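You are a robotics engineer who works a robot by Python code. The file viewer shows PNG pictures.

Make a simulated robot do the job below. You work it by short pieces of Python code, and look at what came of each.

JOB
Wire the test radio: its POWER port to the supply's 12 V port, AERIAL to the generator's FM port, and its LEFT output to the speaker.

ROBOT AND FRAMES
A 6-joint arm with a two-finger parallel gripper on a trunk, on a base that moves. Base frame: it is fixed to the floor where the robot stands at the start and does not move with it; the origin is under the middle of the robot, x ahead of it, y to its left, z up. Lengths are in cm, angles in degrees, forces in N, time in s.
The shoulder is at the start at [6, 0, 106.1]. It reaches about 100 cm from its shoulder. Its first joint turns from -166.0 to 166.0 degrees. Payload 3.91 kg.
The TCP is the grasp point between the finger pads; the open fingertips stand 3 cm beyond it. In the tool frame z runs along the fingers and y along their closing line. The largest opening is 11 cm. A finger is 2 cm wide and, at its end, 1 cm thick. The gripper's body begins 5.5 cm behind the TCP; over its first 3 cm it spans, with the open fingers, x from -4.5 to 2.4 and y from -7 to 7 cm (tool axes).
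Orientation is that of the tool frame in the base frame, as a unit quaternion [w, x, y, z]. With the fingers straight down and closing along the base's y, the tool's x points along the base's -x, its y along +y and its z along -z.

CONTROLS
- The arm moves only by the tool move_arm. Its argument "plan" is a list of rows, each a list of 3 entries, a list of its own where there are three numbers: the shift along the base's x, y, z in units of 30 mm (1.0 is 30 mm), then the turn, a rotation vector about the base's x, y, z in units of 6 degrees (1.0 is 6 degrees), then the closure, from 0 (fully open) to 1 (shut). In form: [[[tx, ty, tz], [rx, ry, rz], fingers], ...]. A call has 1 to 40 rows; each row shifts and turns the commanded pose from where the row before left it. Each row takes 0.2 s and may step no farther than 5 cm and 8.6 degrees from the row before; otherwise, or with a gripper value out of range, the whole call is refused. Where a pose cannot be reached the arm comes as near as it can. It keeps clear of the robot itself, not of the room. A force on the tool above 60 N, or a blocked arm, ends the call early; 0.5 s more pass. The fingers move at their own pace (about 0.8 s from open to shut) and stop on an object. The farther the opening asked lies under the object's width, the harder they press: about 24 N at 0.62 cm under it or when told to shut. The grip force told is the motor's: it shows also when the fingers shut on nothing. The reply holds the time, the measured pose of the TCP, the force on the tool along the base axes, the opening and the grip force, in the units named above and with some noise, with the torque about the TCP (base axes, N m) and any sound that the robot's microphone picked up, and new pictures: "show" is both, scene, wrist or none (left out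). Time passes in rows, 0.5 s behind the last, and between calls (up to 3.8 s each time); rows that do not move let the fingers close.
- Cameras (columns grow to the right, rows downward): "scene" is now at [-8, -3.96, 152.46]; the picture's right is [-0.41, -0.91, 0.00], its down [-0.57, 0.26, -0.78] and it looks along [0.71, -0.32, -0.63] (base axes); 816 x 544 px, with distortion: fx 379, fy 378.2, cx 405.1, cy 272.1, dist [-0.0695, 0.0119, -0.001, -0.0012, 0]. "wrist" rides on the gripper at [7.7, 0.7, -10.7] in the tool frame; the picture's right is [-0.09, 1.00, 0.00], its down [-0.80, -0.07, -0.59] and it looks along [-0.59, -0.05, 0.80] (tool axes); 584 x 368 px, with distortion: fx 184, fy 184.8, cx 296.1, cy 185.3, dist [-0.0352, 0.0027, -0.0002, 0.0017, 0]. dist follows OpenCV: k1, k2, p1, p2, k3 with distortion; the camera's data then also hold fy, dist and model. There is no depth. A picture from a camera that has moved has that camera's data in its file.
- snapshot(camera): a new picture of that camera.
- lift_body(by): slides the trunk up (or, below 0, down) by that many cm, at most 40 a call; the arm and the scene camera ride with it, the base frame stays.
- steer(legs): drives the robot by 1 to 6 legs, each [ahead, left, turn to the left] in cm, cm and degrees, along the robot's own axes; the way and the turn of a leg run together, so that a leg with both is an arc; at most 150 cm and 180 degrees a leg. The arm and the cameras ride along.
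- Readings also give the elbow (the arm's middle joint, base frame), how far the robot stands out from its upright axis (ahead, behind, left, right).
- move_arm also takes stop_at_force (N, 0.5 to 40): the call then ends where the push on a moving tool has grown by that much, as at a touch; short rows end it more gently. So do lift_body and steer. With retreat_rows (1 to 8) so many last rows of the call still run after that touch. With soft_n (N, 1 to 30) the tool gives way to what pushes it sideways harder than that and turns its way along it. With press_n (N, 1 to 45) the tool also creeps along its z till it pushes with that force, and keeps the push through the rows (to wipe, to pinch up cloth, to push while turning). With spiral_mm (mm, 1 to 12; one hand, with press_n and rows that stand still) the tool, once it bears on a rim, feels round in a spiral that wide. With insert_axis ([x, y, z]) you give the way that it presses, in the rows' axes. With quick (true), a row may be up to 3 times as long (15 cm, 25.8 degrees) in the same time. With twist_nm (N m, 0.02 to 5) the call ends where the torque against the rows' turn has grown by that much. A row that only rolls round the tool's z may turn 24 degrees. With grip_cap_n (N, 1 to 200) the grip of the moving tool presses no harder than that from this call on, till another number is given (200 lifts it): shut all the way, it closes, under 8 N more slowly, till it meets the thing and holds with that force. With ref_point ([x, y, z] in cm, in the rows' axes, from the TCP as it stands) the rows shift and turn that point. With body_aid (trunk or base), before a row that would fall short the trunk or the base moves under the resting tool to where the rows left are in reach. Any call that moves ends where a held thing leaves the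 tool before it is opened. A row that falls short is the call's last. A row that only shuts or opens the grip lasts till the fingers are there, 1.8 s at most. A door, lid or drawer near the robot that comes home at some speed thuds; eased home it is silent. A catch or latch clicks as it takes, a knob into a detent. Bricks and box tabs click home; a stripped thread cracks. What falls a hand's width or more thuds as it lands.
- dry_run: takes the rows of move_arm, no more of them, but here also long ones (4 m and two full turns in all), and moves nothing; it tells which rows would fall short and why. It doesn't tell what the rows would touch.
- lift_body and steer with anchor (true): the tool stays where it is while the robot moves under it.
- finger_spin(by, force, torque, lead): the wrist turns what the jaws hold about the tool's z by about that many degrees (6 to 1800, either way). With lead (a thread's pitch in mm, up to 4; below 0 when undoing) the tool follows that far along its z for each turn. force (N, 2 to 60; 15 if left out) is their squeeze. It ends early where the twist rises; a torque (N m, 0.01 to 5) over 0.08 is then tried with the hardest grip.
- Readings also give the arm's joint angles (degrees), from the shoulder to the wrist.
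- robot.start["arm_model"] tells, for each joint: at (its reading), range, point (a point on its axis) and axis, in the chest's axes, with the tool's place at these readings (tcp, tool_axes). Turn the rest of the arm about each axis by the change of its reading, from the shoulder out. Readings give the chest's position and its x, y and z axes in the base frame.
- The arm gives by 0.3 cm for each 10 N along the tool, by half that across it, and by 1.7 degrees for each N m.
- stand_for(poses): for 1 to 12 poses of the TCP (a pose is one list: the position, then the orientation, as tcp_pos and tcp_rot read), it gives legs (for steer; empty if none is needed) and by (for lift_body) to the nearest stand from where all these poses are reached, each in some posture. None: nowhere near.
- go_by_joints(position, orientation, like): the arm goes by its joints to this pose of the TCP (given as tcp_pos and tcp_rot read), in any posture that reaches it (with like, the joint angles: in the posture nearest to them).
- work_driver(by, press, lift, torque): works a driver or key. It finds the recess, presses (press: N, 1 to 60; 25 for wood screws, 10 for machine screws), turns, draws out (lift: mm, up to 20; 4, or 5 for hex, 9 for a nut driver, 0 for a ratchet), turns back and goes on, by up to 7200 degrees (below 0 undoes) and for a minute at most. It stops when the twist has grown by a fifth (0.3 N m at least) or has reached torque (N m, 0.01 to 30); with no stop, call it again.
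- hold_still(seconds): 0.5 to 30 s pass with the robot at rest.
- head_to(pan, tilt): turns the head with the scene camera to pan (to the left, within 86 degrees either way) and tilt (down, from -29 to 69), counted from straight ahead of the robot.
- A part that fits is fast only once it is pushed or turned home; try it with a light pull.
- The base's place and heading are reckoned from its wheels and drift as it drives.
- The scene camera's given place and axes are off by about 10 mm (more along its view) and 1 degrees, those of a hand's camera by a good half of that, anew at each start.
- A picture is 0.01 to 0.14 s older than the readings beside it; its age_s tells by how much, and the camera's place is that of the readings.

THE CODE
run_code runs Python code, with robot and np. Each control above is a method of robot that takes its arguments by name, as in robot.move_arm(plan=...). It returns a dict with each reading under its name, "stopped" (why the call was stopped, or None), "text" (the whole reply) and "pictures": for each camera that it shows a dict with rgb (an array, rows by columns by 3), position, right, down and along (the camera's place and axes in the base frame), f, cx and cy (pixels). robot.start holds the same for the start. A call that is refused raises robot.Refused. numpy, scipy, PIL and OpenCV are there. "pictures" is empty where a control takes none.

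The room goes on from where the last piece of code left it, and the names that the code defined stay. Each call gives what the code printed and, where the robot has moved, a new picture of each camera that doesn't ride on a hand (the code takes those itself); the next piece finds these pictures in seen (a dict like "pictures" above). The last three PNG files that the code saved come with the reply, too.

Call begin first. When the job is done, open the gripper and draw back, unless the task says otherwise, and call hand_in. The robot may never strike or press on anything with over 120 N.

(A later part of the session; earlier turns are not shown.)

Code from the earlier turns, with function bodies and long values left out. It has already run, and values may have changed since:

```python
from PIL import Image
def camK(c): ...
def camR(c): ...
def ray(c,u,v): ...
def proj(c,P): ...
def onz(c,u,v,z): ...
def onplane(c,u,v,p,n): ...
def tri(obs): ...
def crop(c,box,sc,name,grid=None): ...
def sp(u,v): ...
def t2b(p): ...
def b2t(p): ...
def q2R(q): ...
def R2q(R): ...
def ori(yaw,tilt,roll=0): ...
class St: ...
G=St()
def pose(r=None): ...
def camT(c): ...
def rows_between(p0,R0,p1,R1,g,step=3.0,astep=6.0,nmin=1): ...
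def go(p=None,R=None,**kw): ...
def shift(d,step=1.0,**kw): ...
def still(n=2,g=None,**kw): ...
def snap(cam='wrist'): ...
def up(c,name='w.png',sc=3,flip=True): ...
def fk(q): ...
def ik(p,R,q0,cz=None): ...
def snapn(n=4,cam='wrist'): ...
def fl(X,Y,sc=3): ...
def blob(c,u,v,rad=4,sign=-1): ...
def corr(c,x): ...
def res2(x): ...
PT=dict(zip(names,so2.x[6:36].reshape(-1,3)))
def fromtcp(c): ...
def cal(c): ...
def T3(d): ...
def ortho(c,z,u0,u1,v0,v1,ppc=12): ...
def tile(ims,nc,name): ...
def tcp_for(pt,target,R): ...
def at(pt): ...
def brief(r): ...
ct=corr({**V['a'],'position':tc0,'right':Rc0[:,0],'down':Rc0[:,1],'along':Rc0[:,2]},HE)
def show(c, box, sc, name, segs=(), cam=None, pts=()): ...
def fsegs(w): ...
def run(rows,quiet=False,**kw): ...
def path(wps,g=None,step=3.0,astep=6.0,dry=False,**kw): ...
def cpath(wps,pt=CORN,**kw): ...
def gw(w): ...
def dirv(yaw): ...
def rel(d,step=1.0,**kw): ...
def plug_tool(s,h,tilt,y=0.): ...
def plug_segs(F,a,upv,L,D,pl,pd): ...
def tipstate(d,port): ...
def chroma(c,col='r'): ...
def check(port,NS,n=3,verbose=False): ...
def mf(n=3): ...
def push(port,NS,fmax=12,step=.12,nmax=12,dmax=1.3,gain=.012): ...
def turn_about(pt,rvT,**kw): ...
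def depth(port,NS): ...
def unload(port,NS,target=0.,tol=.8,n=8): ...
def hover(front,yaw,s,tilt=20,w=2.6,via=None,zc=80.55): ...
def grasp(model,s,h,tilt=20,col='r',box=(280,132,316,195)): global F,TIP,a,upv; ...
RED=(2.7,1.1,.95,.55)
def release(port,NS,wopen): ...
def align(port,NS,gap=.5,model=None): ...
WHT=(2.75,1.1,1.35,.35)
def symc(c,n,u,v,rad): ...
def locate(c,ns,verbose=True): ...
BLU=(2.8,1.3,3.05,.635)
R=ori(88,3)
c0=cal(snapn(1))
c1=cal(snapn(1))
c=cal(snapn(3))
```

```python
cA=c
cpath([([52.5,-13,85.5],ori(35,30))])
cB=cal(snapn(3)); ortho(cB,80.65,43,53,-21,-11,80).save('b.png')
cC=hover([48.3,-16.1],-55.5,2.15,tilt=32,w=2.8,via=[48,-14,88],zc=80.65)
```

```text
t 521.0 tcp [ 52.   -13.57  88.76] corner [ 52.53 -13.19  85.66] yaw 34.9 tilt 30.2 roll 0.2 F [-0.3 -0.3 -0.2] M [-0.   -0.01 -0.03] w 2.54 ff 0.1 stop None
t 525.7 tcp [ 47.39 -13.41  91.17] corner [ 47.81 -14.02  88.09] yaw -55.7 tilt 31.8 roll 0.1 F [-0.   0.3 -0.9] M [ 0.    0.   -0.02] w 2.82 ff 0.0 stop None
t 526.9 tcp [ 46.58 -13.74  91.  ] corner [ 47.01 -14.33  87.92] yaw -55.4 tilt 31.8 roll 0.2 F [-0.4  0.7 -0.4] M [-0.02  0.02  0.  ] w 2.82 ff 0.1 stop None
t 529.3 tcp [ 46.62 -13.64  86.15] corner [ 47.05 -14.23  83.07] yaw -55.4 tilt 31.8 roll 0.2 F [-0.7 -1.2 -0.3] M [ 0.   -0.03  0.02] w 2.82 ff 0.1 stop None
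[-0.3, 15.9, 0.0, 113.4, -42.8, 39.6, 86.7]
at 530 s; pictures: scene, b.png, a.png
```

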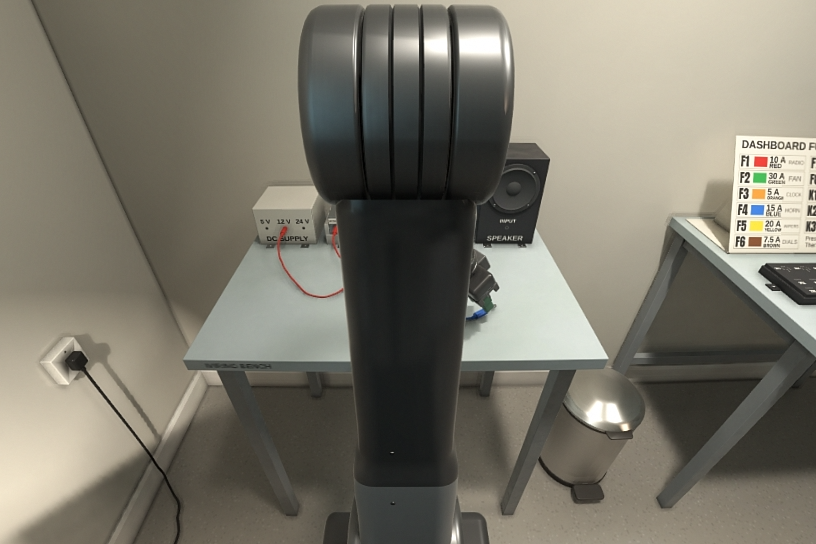

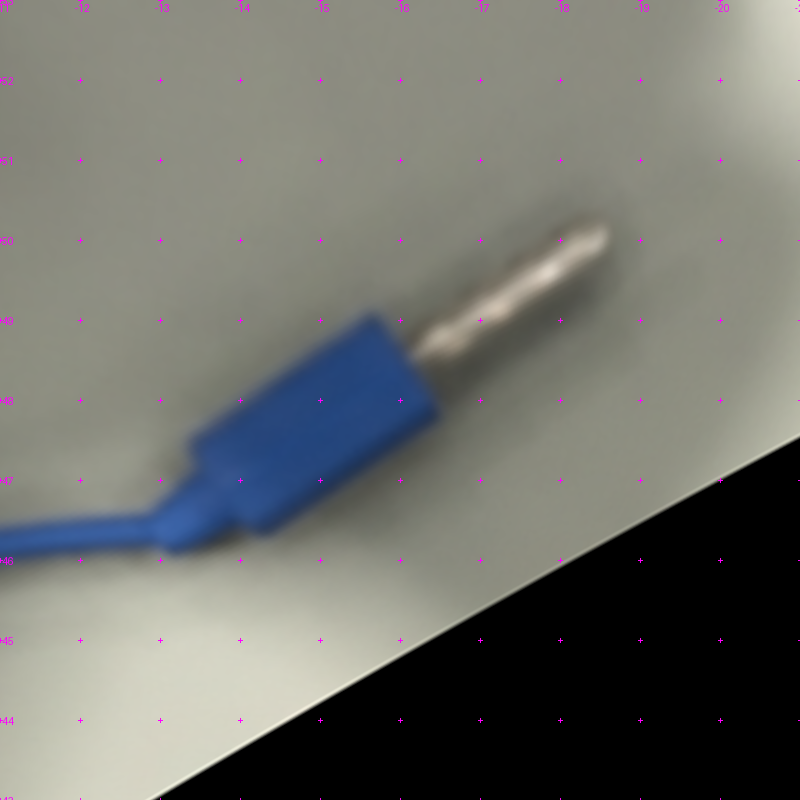

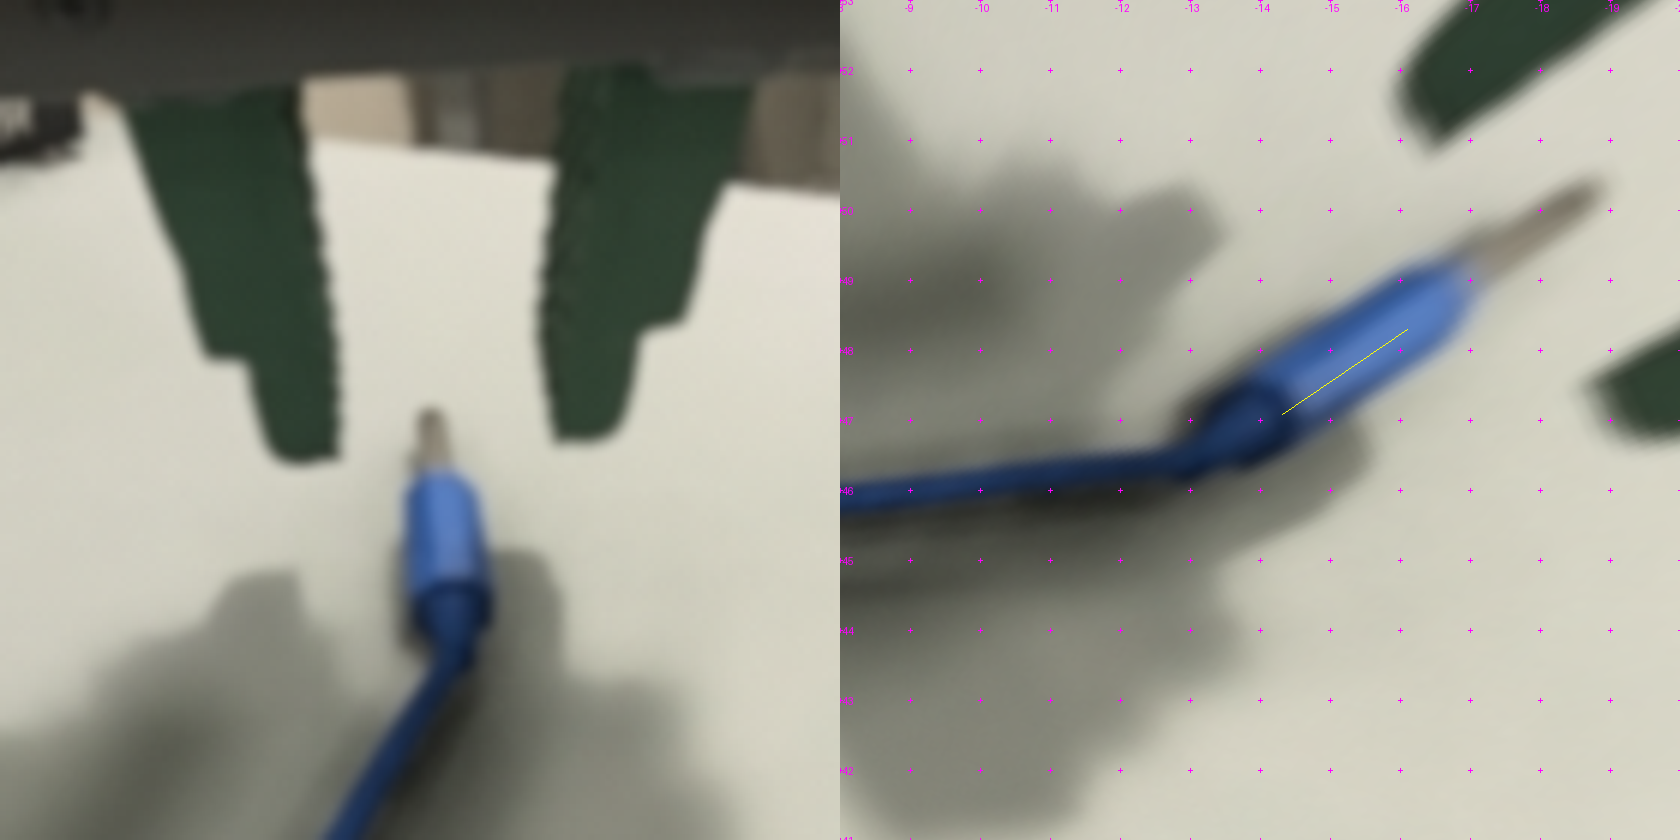

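```python
G.tgt=G.tgt+.14*dirv(34.5)
grasp(BLU,2.15,.65,box=(280,132,316,205))
```

```text
t 531.3 tcp [ 46.94 -13.67  83.9 ] corner [ 47.36 -14.27  80.82] yaw -55.5 tilt 31.8 roll 0.2 F [ 0.7  0.1 -0.3] M [ 0.    0.01 -0.02] w 2.82 ff 0.0 stop None
t 534.1 tcp [ 46.81 -13.71  83.03] corner [ 47.22 -14.31  79.95] yaw -55.6 tilt 31.7 roll 0.0 F [0.4 0.2 1.1] M [-0.04  0.06 -0.03] w 2.83 ff 0.4 stop stopped in row 11: the force on the tool changed by as much as was asked; the commanded pose now lies on the row's line, as far along as the tool got
   >> stopped in row 11: the force on the tool changed by as much as was asked; the commanded pose now lies on the row's line, as far along as the tool got
t 534.8 tcp [ 46.86 -13.72  83.08] corner [ 47.27 -14.32  80.  ] yaw -55.6 tilt 31.7 roll 0.1 F [-0.2 -0.4  0.5] M [-0.   -0.01  0.  ] w 2.82 ff 0.1 stop None
t 536.8 tcp [ 46.77 -13.75  83.05] corner [ 47.18 -14.36  79.98] yaw -55.7 tilt 32.1 roll -0.1 F [ 0.4 -0.1  0.3] M [-0.01 -0.    0.02] w 1.25 ff 23.6 stop None
   mean F [0.05 0.07 0.06]
t 539.0 tcp [ 46.7  -13.46  87.29] corner [ 47.12 -14.08  84.22] yaw -55.7 tilt 32.1 roll -0.1 F [0.5 0.6 0.2] M [0.04 0.03 0.01] w 1.25 ff 23.2 stop None
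at 539 s; pictures: scene, a.png
```

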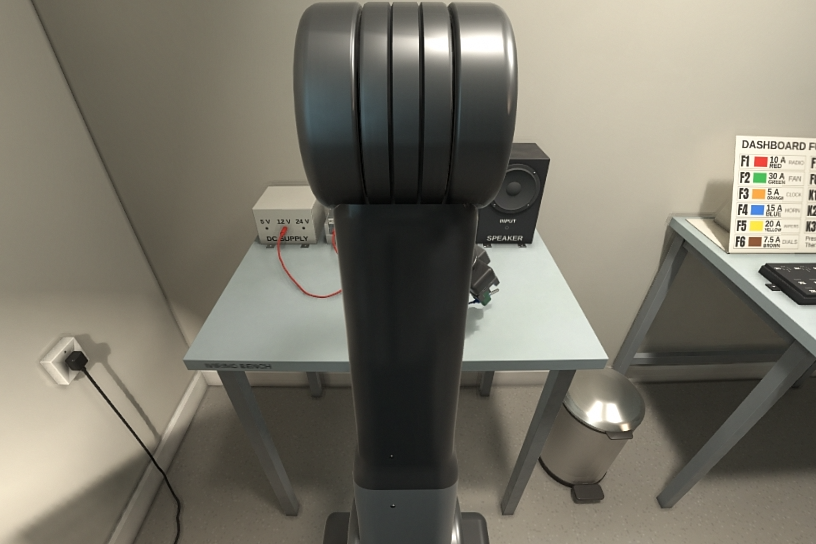

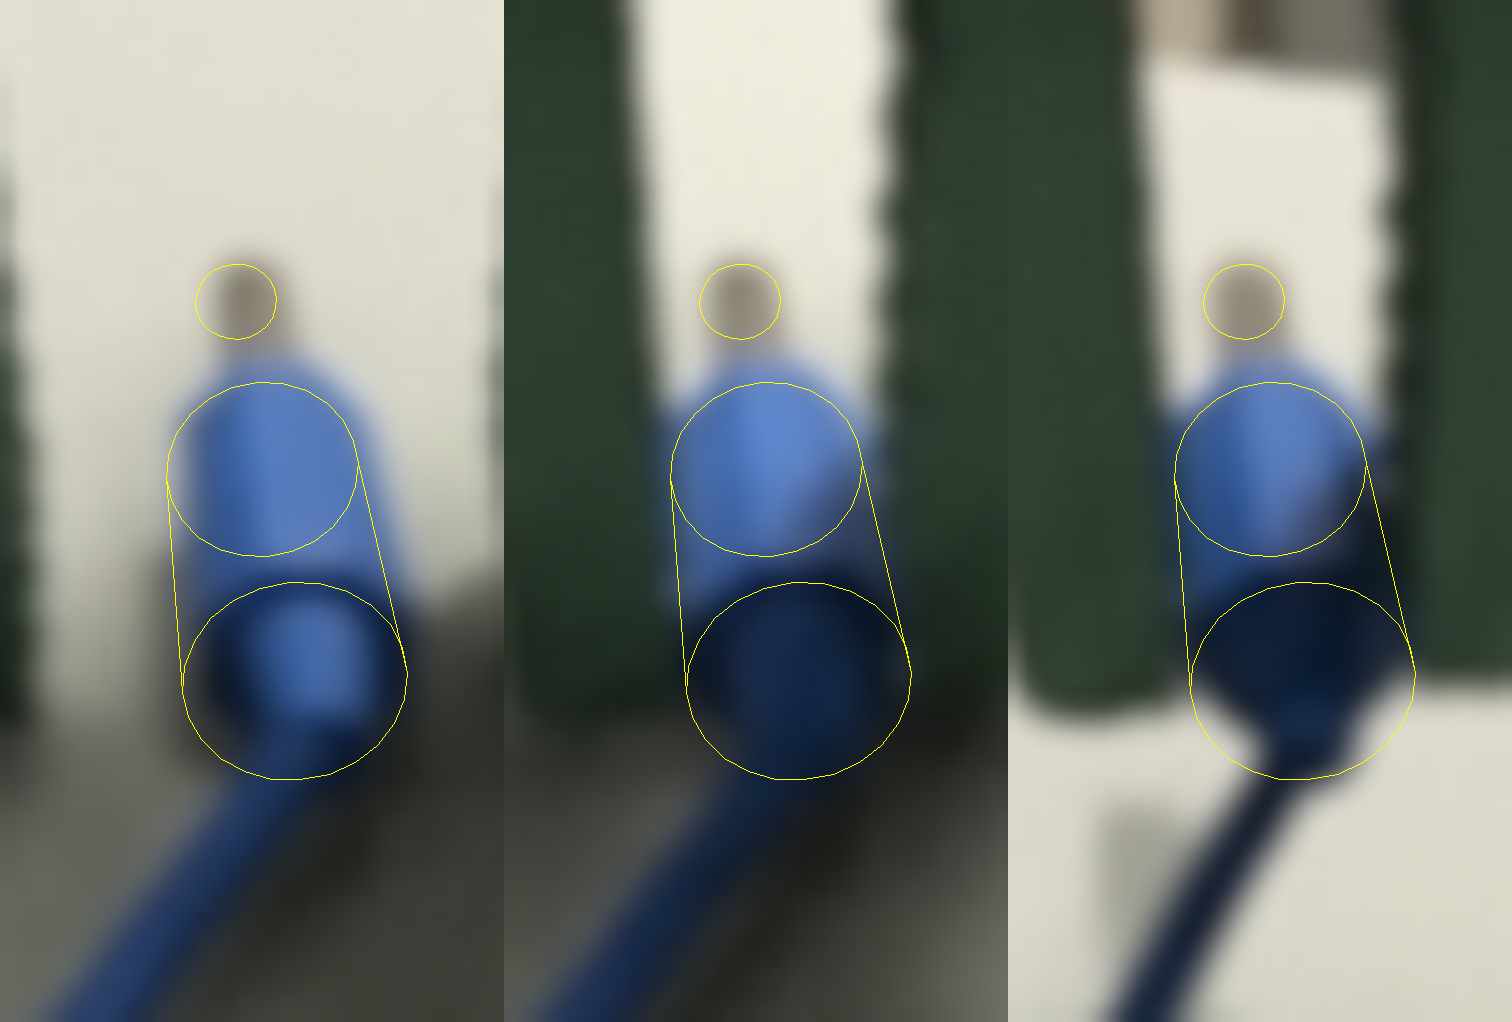

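```python
t_=G.tilt
F,a,upv=plug_tool(2.15,.77,t_,y=.03); TIP=F+a*BLU[2]
cpath([([52,-19,89],ori(-38,t_)),([59,-24,90],ori(-12,t_)),([63.5,-25.4,87.5],ori(0,t_))],step=1.2,astep=4)
R=ori(0,t_)
go(tcp_for(TIP,PT['SPK']+[-3.5,0,0],R),R,step=1.0,astep=5)
c=cal(snapn(3)); up(c); print(G.last['joint angles'])
```

```text
t 544.5 tcp [ 62.8  -25.49  90.74] corner [ 63.55 -25.48  87.67] yaw 0.2 tilt 32.2 roll 0.2 F [ 0.8  0.4 -0.1] M [ 0.   -0.01  0.03] w 1.25 ff 23.5 stop None
t 545.9 tcp [ 65.38 -25.46  87.26] corner [ 66.13 -25.45  84.19] yaw 0.2 tilt 32.2 roll 0.2 F [-0.1 -0.4 -0.3] M [-0.    0.02  0.02] w 1.25 ff 23.5 stop None
[20.9, 36.8, 0.0, 69.7, 16.3, 44.1, -30.0]
at 546 s; pictures: scene, w.png
```

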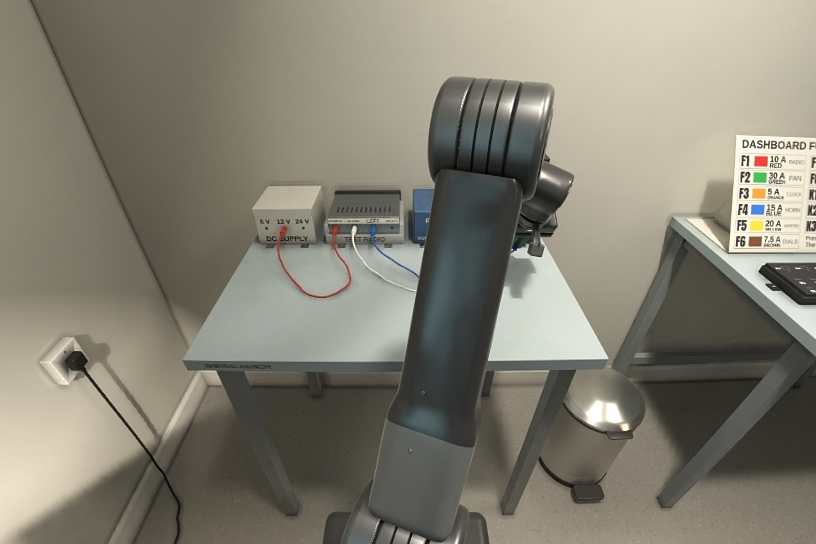

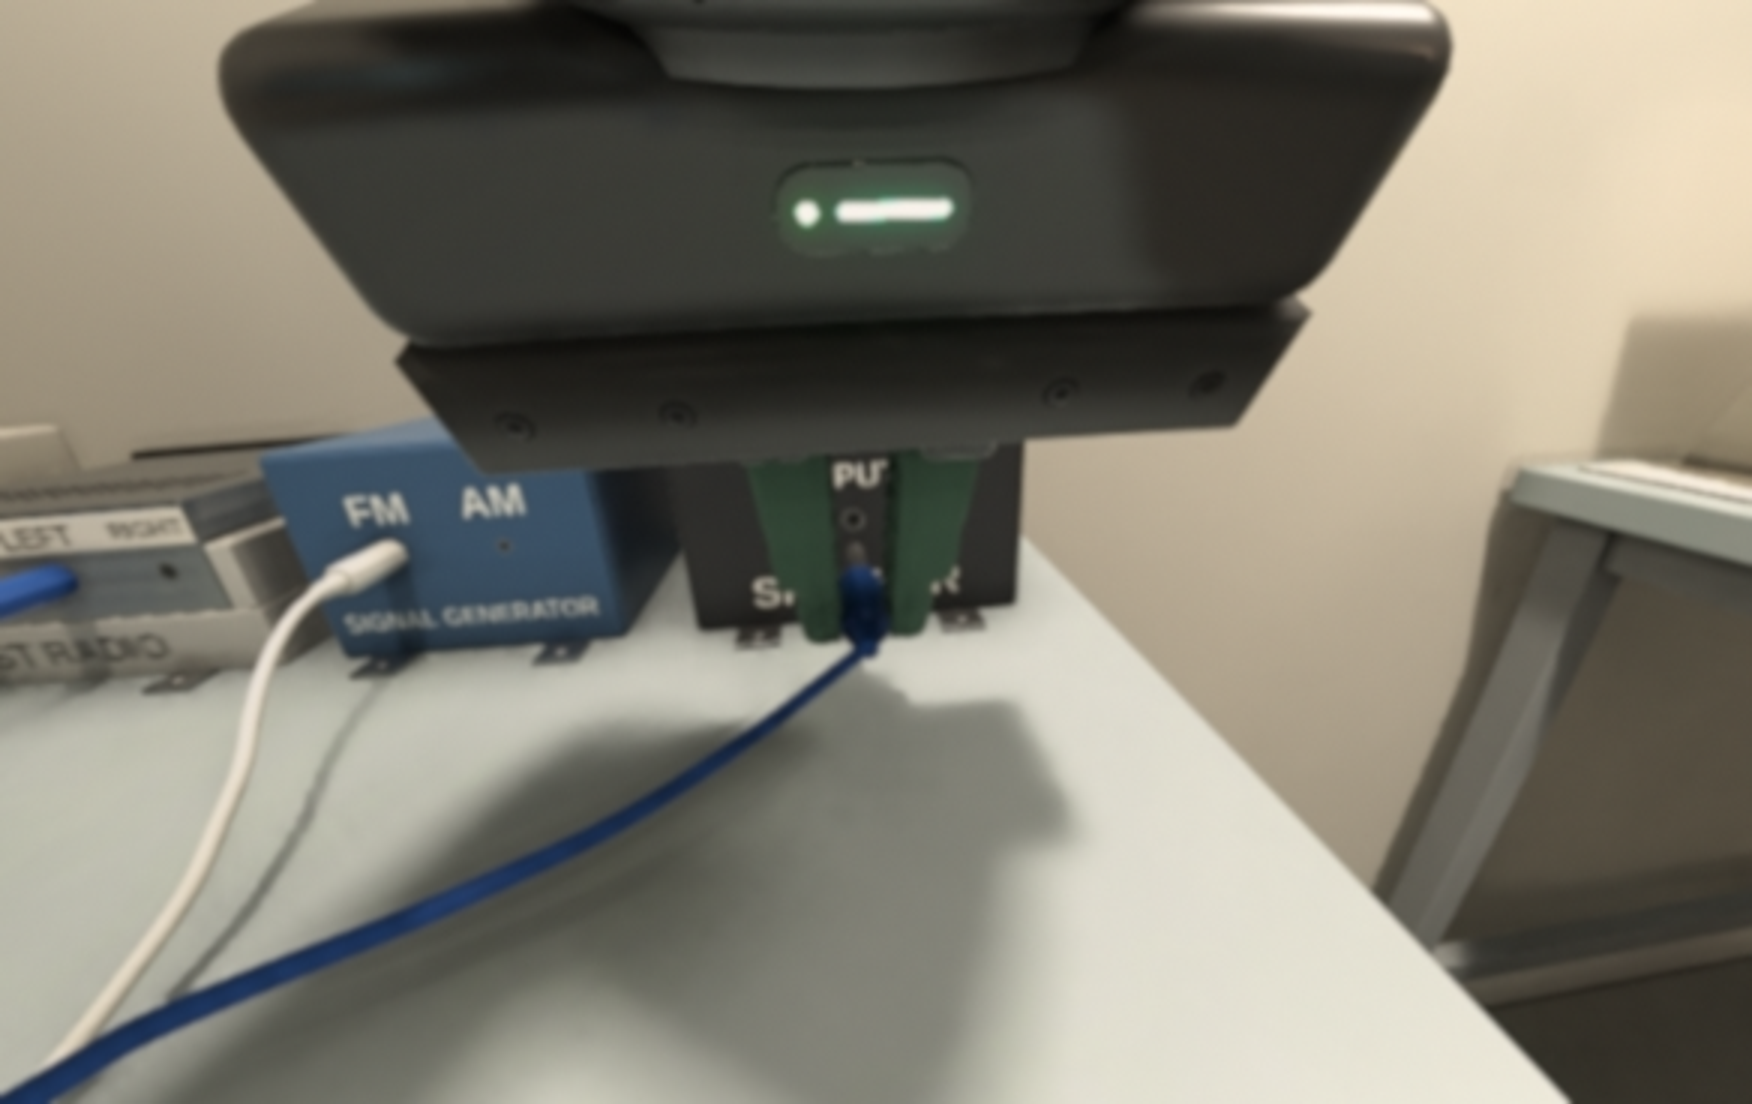

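```python
NS=['RIGHT','AM','SPK']
e=check('SPK',NS,verbose=True)
rel((np.array([-2.2,0,0])-e)*[1,.8,.8],step=.5,quiet=True); e=check('SPK',NS,verbose=True)
A=show(G.d,(260,130,340,220),10,None,plug_segs(F,a,upv,*BLU),ct)
NS=['RIGHT','AM']
e2=check('SPK',NS,verbose=True); bias=e2-e; print('bias',bias)
rel((np.array([-.6,0,0])-e)*[1,.6,.6],step=.3,quiet=True); e=check('SPK',NS)
B=show(G.d,(260,130,340,220),10,None,pts=[PT['SPK']],cam=G.d)
tile([A,B],2,'a.png')
```

```text
fit [-0.    0.    0.06  0.    0.06 -0.07] {'RIGHT': [0.0, -0.0], 'AM': [-0.1, 0.0], 'SPK': [0.1, 0.0]}
tip-port [-3.4   0.1  -0.07] axis yaw 0.2 pitch 0.2
fit [ 0.05 -0.09  0.07  0.08  0.05 -0.06] {'RIGHT': [0.0, 0.0], 'AM': [-0.1, -0.1], 'SPK': [0.1, 0.0]}
tip-port [-2.32 -0.    0.05] axis yaw 0.2 pitch 0.1
fit [ 0.03 -0.1   0.01  0.08 -0.01 -0.04] {'RIGHT': [-0.0, 0.0], 'AM': [0.0, -0.0]}
tip-port [-2.38 -0.04  0.07] axis yaw 0.2 pitch 0.1
bias [-0.06  -0.036  0.024]
fit [ 0.06 -0.    0.   -0.   -0.01 -0.01] {'RIGHT': [-0.0, -0.0], 'AM': [0.0, 0.0]}
tip-port [-0.5   0.08 -0.04] axis yaw 0.2 pitch 0.2
at 551 s; pictures: scene, a.png
```

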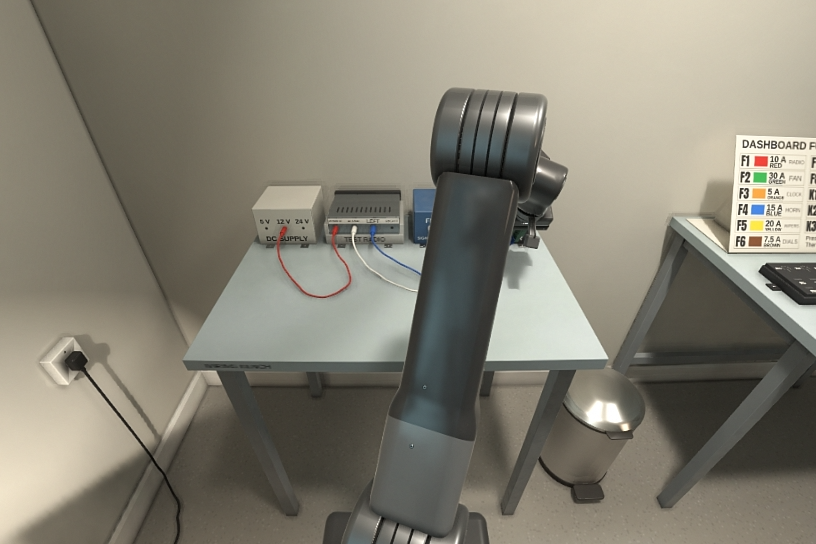

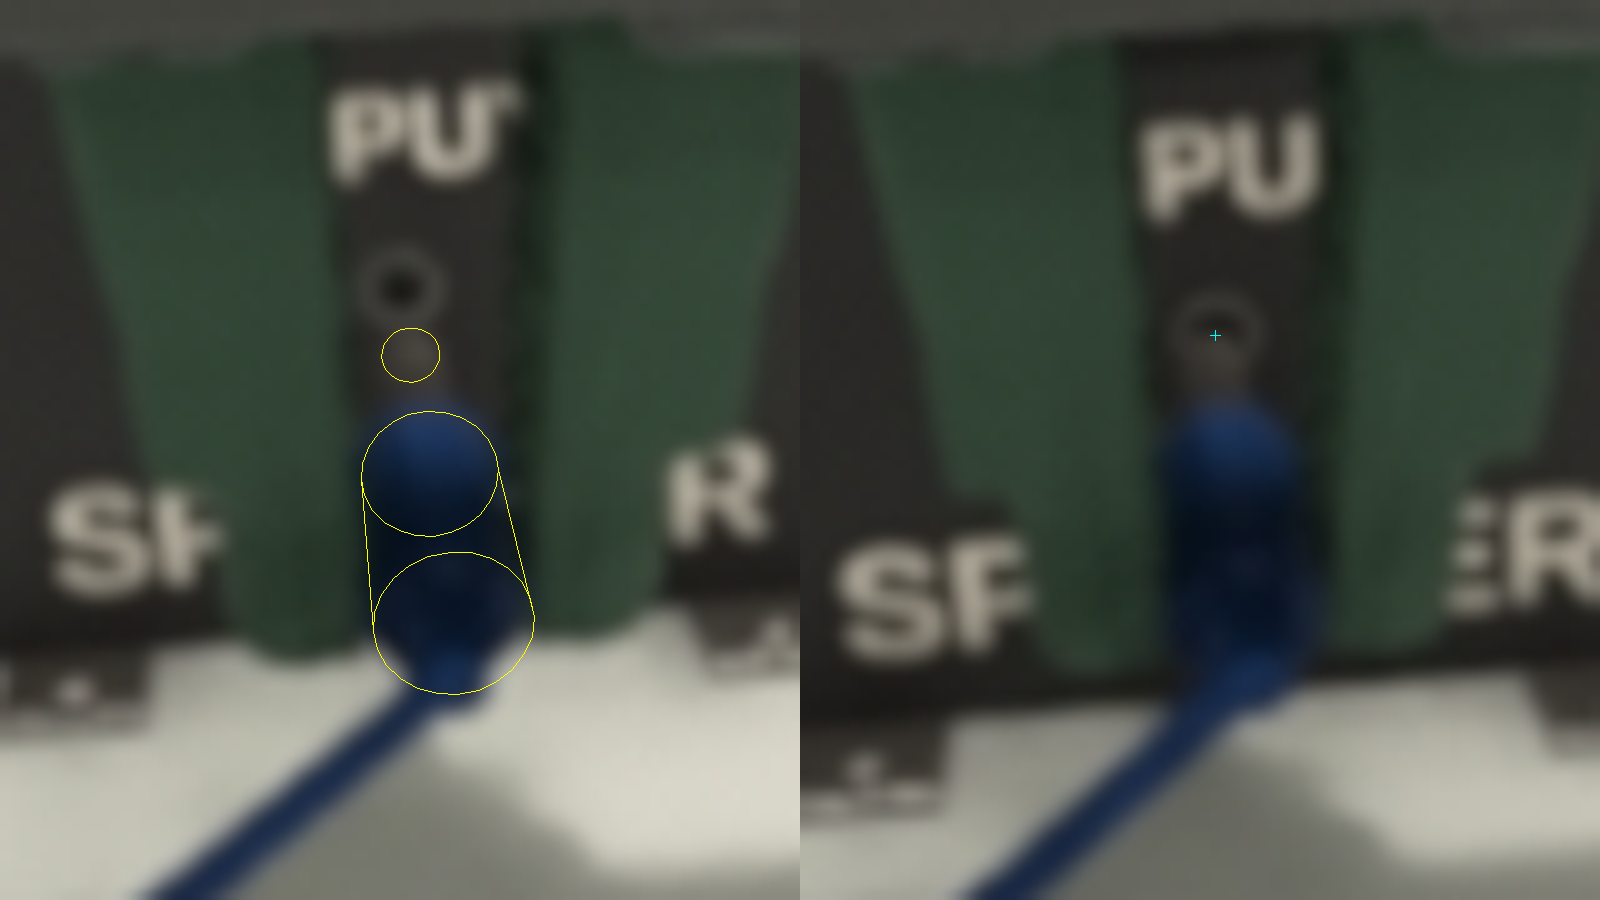

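```python
_loc=locate
def locate(c,ns,verbose=True):
    import io,contextlib
    if verbose: return _loc(c,ns,True)
    with contextlib.redirect_stdout(io.StringIO()): return _loc(c,ns,False)
rel([0.05,-.09,0],quiet=True); e=check('SPK',NS)
rel([.6-e[0],-e[1]*.5,0],step=.06,stop_at_force=4)
e=check('SPK',NS); f=mf(); print(f)
if e[0]>.35: e=push('SPK',NS,fmax=7,step=.22,nmax=12,dmax=3.3)
```

```text
tip-port [-0.5   0.01 -0.05] axis yaw 0.2 pitch 0.2
t 556.0 tcp [ 69.45 -25.61  87.31] corner [ 70.21 -25.59  84.24] yaw 0.5 tilt 32.2 roll 0.4 F [-1.   1.6  0.5] M [0.05 0.01 0.06] w 1.25 ff 24.2 stop None
tip-port [ 0.52 -0.08 -0.09] axis yaw 0.4 pitch 0.2
[-0.867  1.41   0.   ]
F [-0.7  1.6 -0.3] tip [ 0.52 -0.08 -0.09] w 1.25
F [-0.4  1.6 -0.2] tip [ 0.67 -0.11 -0.06] w 1.25
F [-0.6  2.   0. ] tip [ 0.93 -0.1  -0.07] w 1.25
F [-2.7  1.6 -0.2] tip [ 1.11 -0.1  -0.05] w 1.25
F [-4.5  1.3 -0. ] tip [ 1.25 -0.11 -0.04] w 1.25
F [-2.5  0.  -0.2] tip [ 1.54 -0.07 -0.06] w 1.25
F [-2.9 -0.3 -0.1] tip [ 1.74 -0.08 -0.08] w 1.25
F [-5.3 -0.1  0.6] tip [ 1.77 -0.13 -0.04] w 1.25
F [-7.3 -0.3  0.5] tip [ 1.94 -0.08 -0.05] w 1.25
at 568 s; pictures: scene
```

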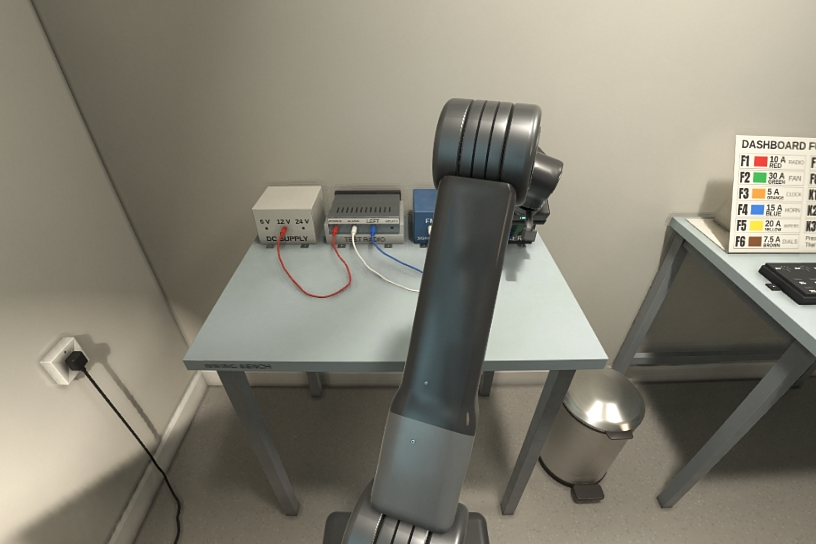

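```python
turn_about(TIP,[0,-.5,0],quiet=True)
e=push('SPK',NS,fmax=16,step=.15,nmax=16,dmax=3.35); brief(G.last)
```

```text
F [-7.8  0.9  0.3] tip [ 1.98 -0.07 -0.07] w 1.25
F [-11.2   0.2   0.5] tip [ 2.07 -0.08 -0.07] w 1.25
F [-10.   -0.    0.4] tip [ 2.29 -0.04 -0.08] w 1.25
F [-9.3  0.   0.6] tip [ 2.31 -0.13 -0.05] w 1.25
F [-9.1  1.7  0.3] tip [ 2.44 -0.16 -0.03] w 1.25
F [-9.1  0.6  0. ] tip [ 2.62 -0.06 -0.07] w 1.25
F [-8.7  0.3 -0.4] tip [ 2.79 -0.06 -0.05] w 1.25
   >> ['heard: snap']
F [-9.  -0.8 -0.4] tip [ 2.98 -0.12 -0.02] w 1.25
F [-9.8  0.4 -0. ] tip [ 2.97 -0.15 -0.01] w 1.25
F [-14.9   0.7  -0. ] tip [ 3.08 -0.04 -0.08] w 1.25
F [-17.9   1.2   0.1] tip [ 3.02 -0.1  -0.09] w 1.25
t 580.4 tcp [ 72.1  -25.52  87.37] corner [ 72.83 -25.51  84.29] yaw 0.0 tilt 31.9 roll 0.0 F [-18.7   1.    0.3] M [0.05 0.44 0.05] w 1.25 ff 24.5 stop None
   mean F [-17.87   1.17   0.07]
at 580 s; pictures: scene
```

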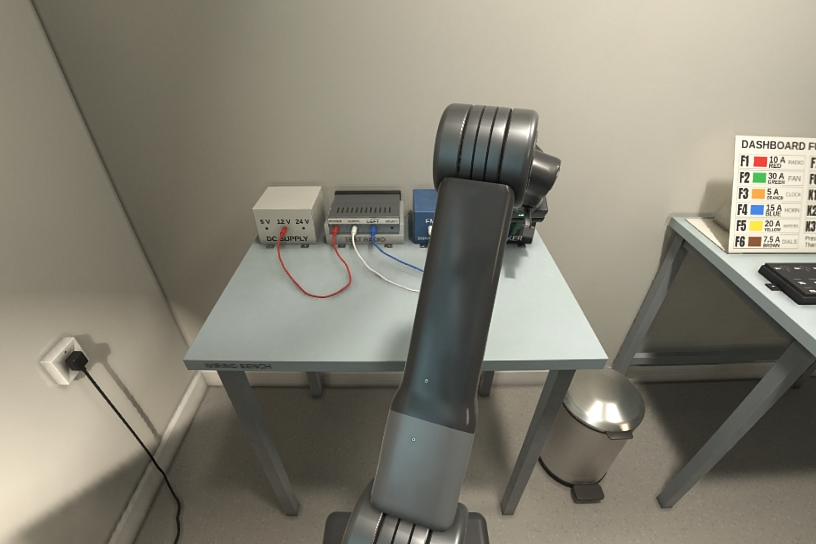

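```python
release('SPK',NS,2.4)
go([63,-16,96],ori(0,25),g=0.0)
FV={}
go([68,-14,93],ori(0,12)); FV['a']=cal(snapn(4))
go([68,5,95],ori(0,12)); FV['b']=cal(snapn(4))
go([66,22,95],ori(0,22)); FV['c']=cal(snapn(4))
go([64,1,96],ori(0,30)); FV['d']=cal(snapn(4))
up(FV['d'])
tile([Image.fromarray(FV[k]['rgb']).rotate(180).resize((876,552),Image.BICUBIC) for k in 'abc'],2,'a.png')
```

```text
F [-17.5   1.1   0.2] tip [ 3.02 -0.1  -0.08]
F [-11.1   0.3   0.3] tip [ 3.07 -0.07 -0.07]
F [-3.3 -0.2 -0.3] tip [ 3.04 -0.11  0.03]
F [-2.8 -0.4 -0.4] tip [ 3.05 -0.11  0.03]
F [ 0.7 -0.9  0. ] tip [ 3.04 -0.09  0.01]
F [ 3.  -1.3  0.3] tip [ 3.03 -0.1   0.03]
F [ 1.1 -1.   0.2] tip [ 3.03 -0.1   0.02]
F [-5.3 -0.7  0.4] tip [ 3.12 -0.04 -0.02]
t 590.3 tcp [ 71.97 -25.54  87.38] corner [ 72.74 -25.55  84.31] yaw -0.1 tilt 32.6 roll -0.1 F [-0.3 -1.   0. ] M [-0.04  0.02 -0.01] w 2.42 ff 0.0 stop None
   mean F [0.05 0.07 0.15]
t 591.9 tcp [ 71.36 -25.56  89.87] corner [ 72.13 -25.57  86.8 ] yaw -0.1 tilt 32.6 roll -0.1 F [-0.9 -0.4 -0.6] M [-0.    0.03  0.01] w 2.42 ff 0.0 stop None
t 593.5 tcp [ 66.29 -25.49  95.81] corner [ 67.07 -25.5   92.74] yaw -0.1 tilt 32.6 roll -0.1 F [-0.6 -0.1  0.1] M [ 0.04 -0.03  0.  ] w 2.42 ff 0.1 stop None
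t 595.4 tcp [ 63.33 -15.98  95.87] corner [ 63.7  -15.99  92.73] yaw 0.0 tilt 25.1 roll -0.1 F [ 0.6 -0.8  0.3] M [0.01 0.   0.05] w 10.96 ff 0.1 stop None
t 596.6 tcp [ 68.03 -14.12  93.05] corner [ 67.69 -14.12  89.91] yaw 0.0 tilt 12.2 roll -0.0 F [0.4 0.5 0. ] M [-0.02 -0.03  0.01] w 10.96 ff 0.0 stop None
t 599.1 tcp [67.91  5.01 95.03] corner [67.57  5.01 91.89] yaw 0.0 tilt 12.2 roll -0.0 F [-0.1  0.3 -0.1] M [0.02 0.   0.  ] w 10.96 ff 0.1 stop None
t 602.0 tcp [65.99 21.95 94.98] corner [66.2  21.96 91.82] yaw 0.1 tilt 22.2 roll 0.2 F [ 0.1 -1.1  0.3] M [0.01 0.   0.04] w 10.96 ff 0.0 stop None
t 605.0 tcp [64.08  0.94 96.19] corner [64.71  0.95 93.09] yaw 0.2 tilt 30.0 roll 0.0 F [-0.1 -0.2 -0.9] M [ 0.02 -0.01 -0.02] w 10.96 ff 0.1 stop None
at 606 s; pictures: scene, w.png, a.png
```

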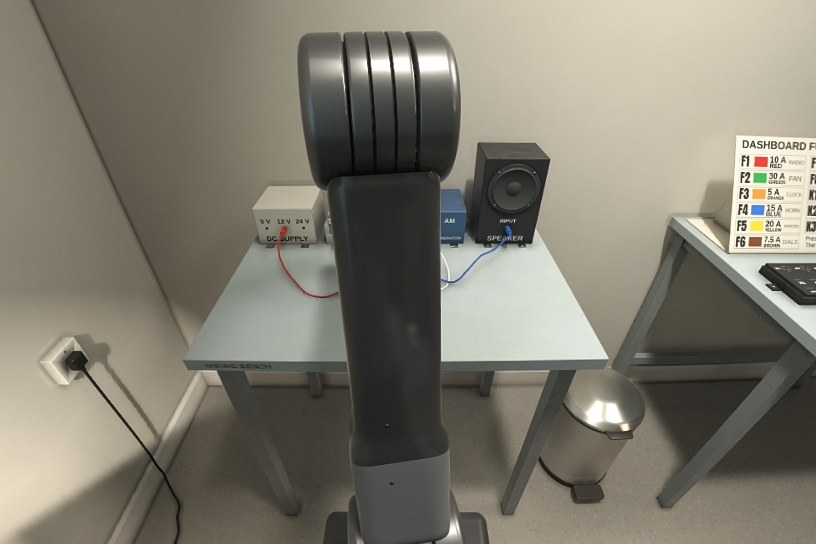

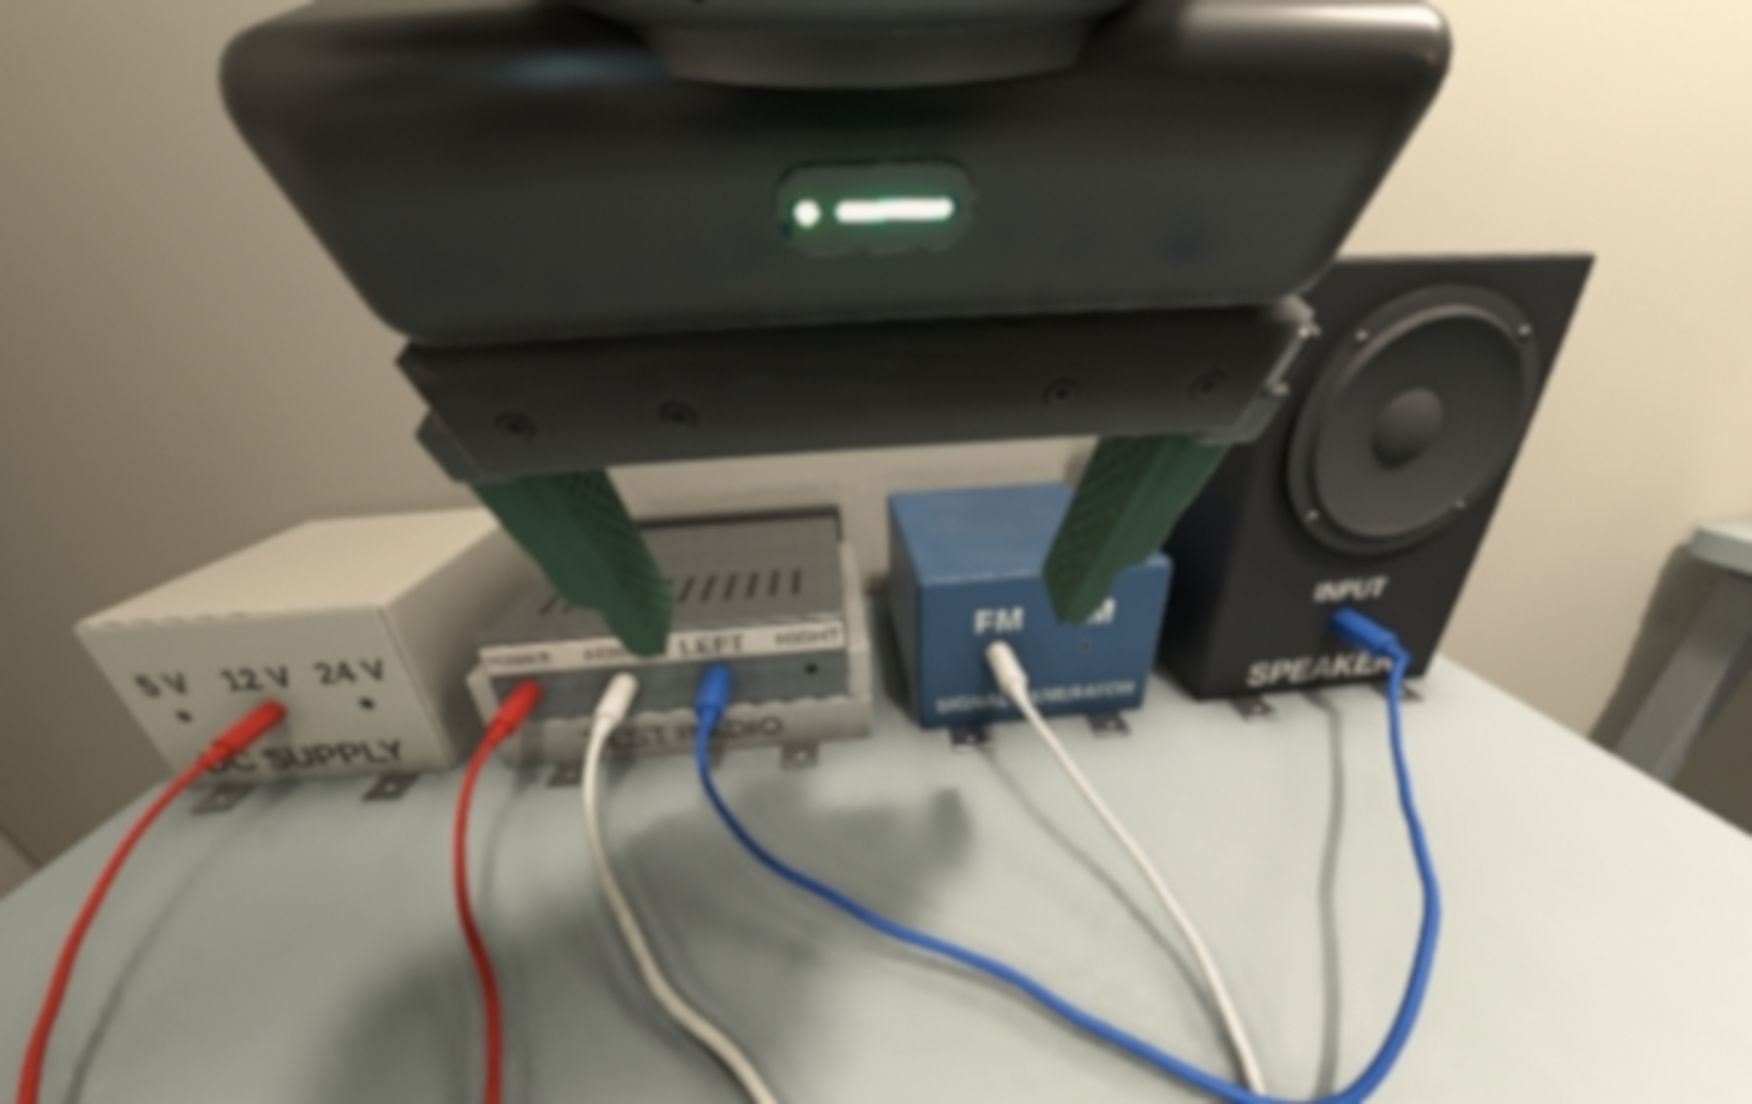

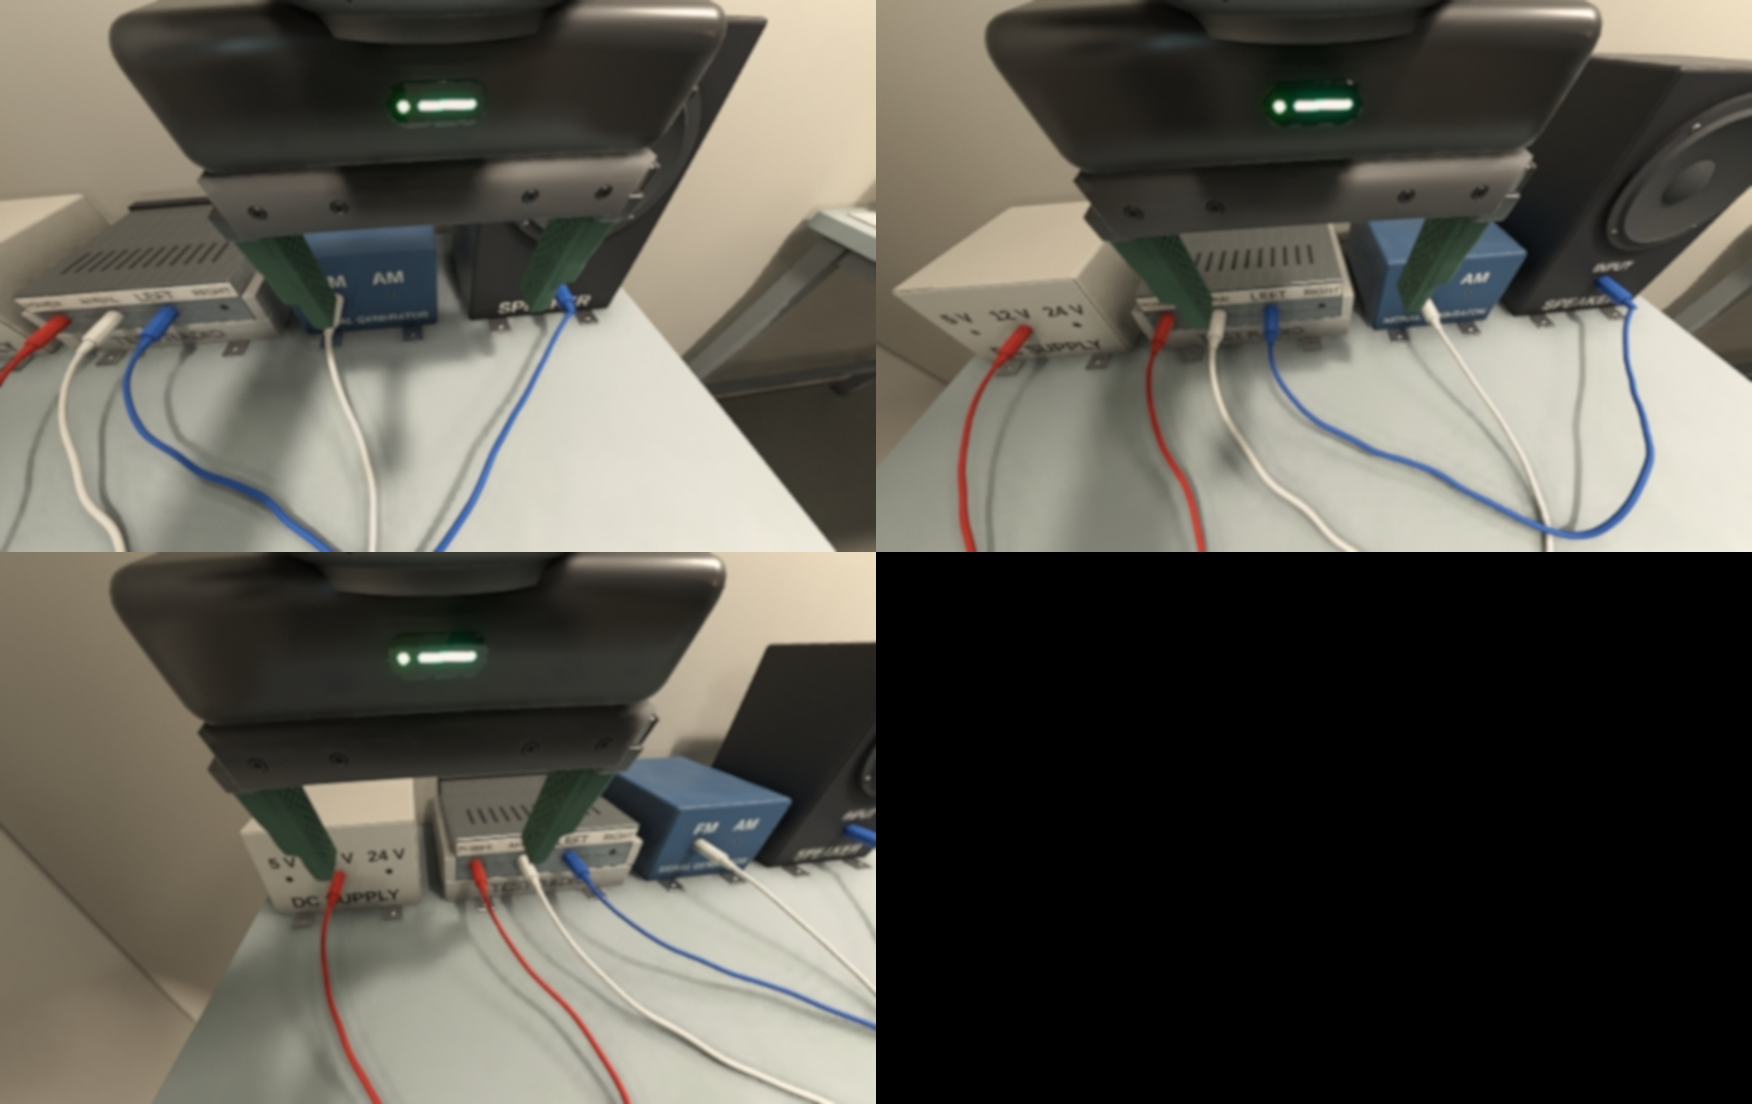

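```python
ims=[]
for n,k,m in [('12V','b',RED),('POW','a',RED),('AER','a',WHT),('LEFT','a',BLU),('FM','c',WHT),('SPK','b',BLU)]:
    d=locate(FV[k],['5V','24V','RIGHT','AM'],False)
    u,v=proj(d,PT[n]-[1.5,0,0]); u,v=int(u),int(v)
    ims.append(show(d,(u-24,v-20,u+24,v+20),12,None,plug_segs(PT[n],np.array([1.,0,0]),np.array([0,0,1.]),2.8,m[1],0,0.01)))
tile(ims,3,'a.png')
path([([55,-10,104],ori(0,15)),([40,-36,110],ori(-20,5))])
r=robot.hold_still(seconds=3); G.last=r; brief(r)
sc=snapn(3,'scene'); crop(sc,(230,130,570,380),5,'b.png')
```

```text
t 610.0 tcp [ 39.97 -35.72 110.02] corner [ 39.29 -35.46 106.94] yaw -19.9 tilt 5.0 roll 0.2 F [-0.1  0.2 -0.1] M [-0.02 -0.02  0.01] w 10.96 ff 0.1 stop None
t 613.0 tcp [ 39.96 -35.73 110.01] corner [ 39.28 -35.47 106.93] yaw -19.9 tilt 5.0 roll 0.2 F [-0.   1.3  0.8] M [-0.   -0.04  0.03] w 10.96 ff 0.1 stop None
   mean F [-0.07 -0.05 -0.12]
at 614 s; pictures: scene, a.png, b.png
```

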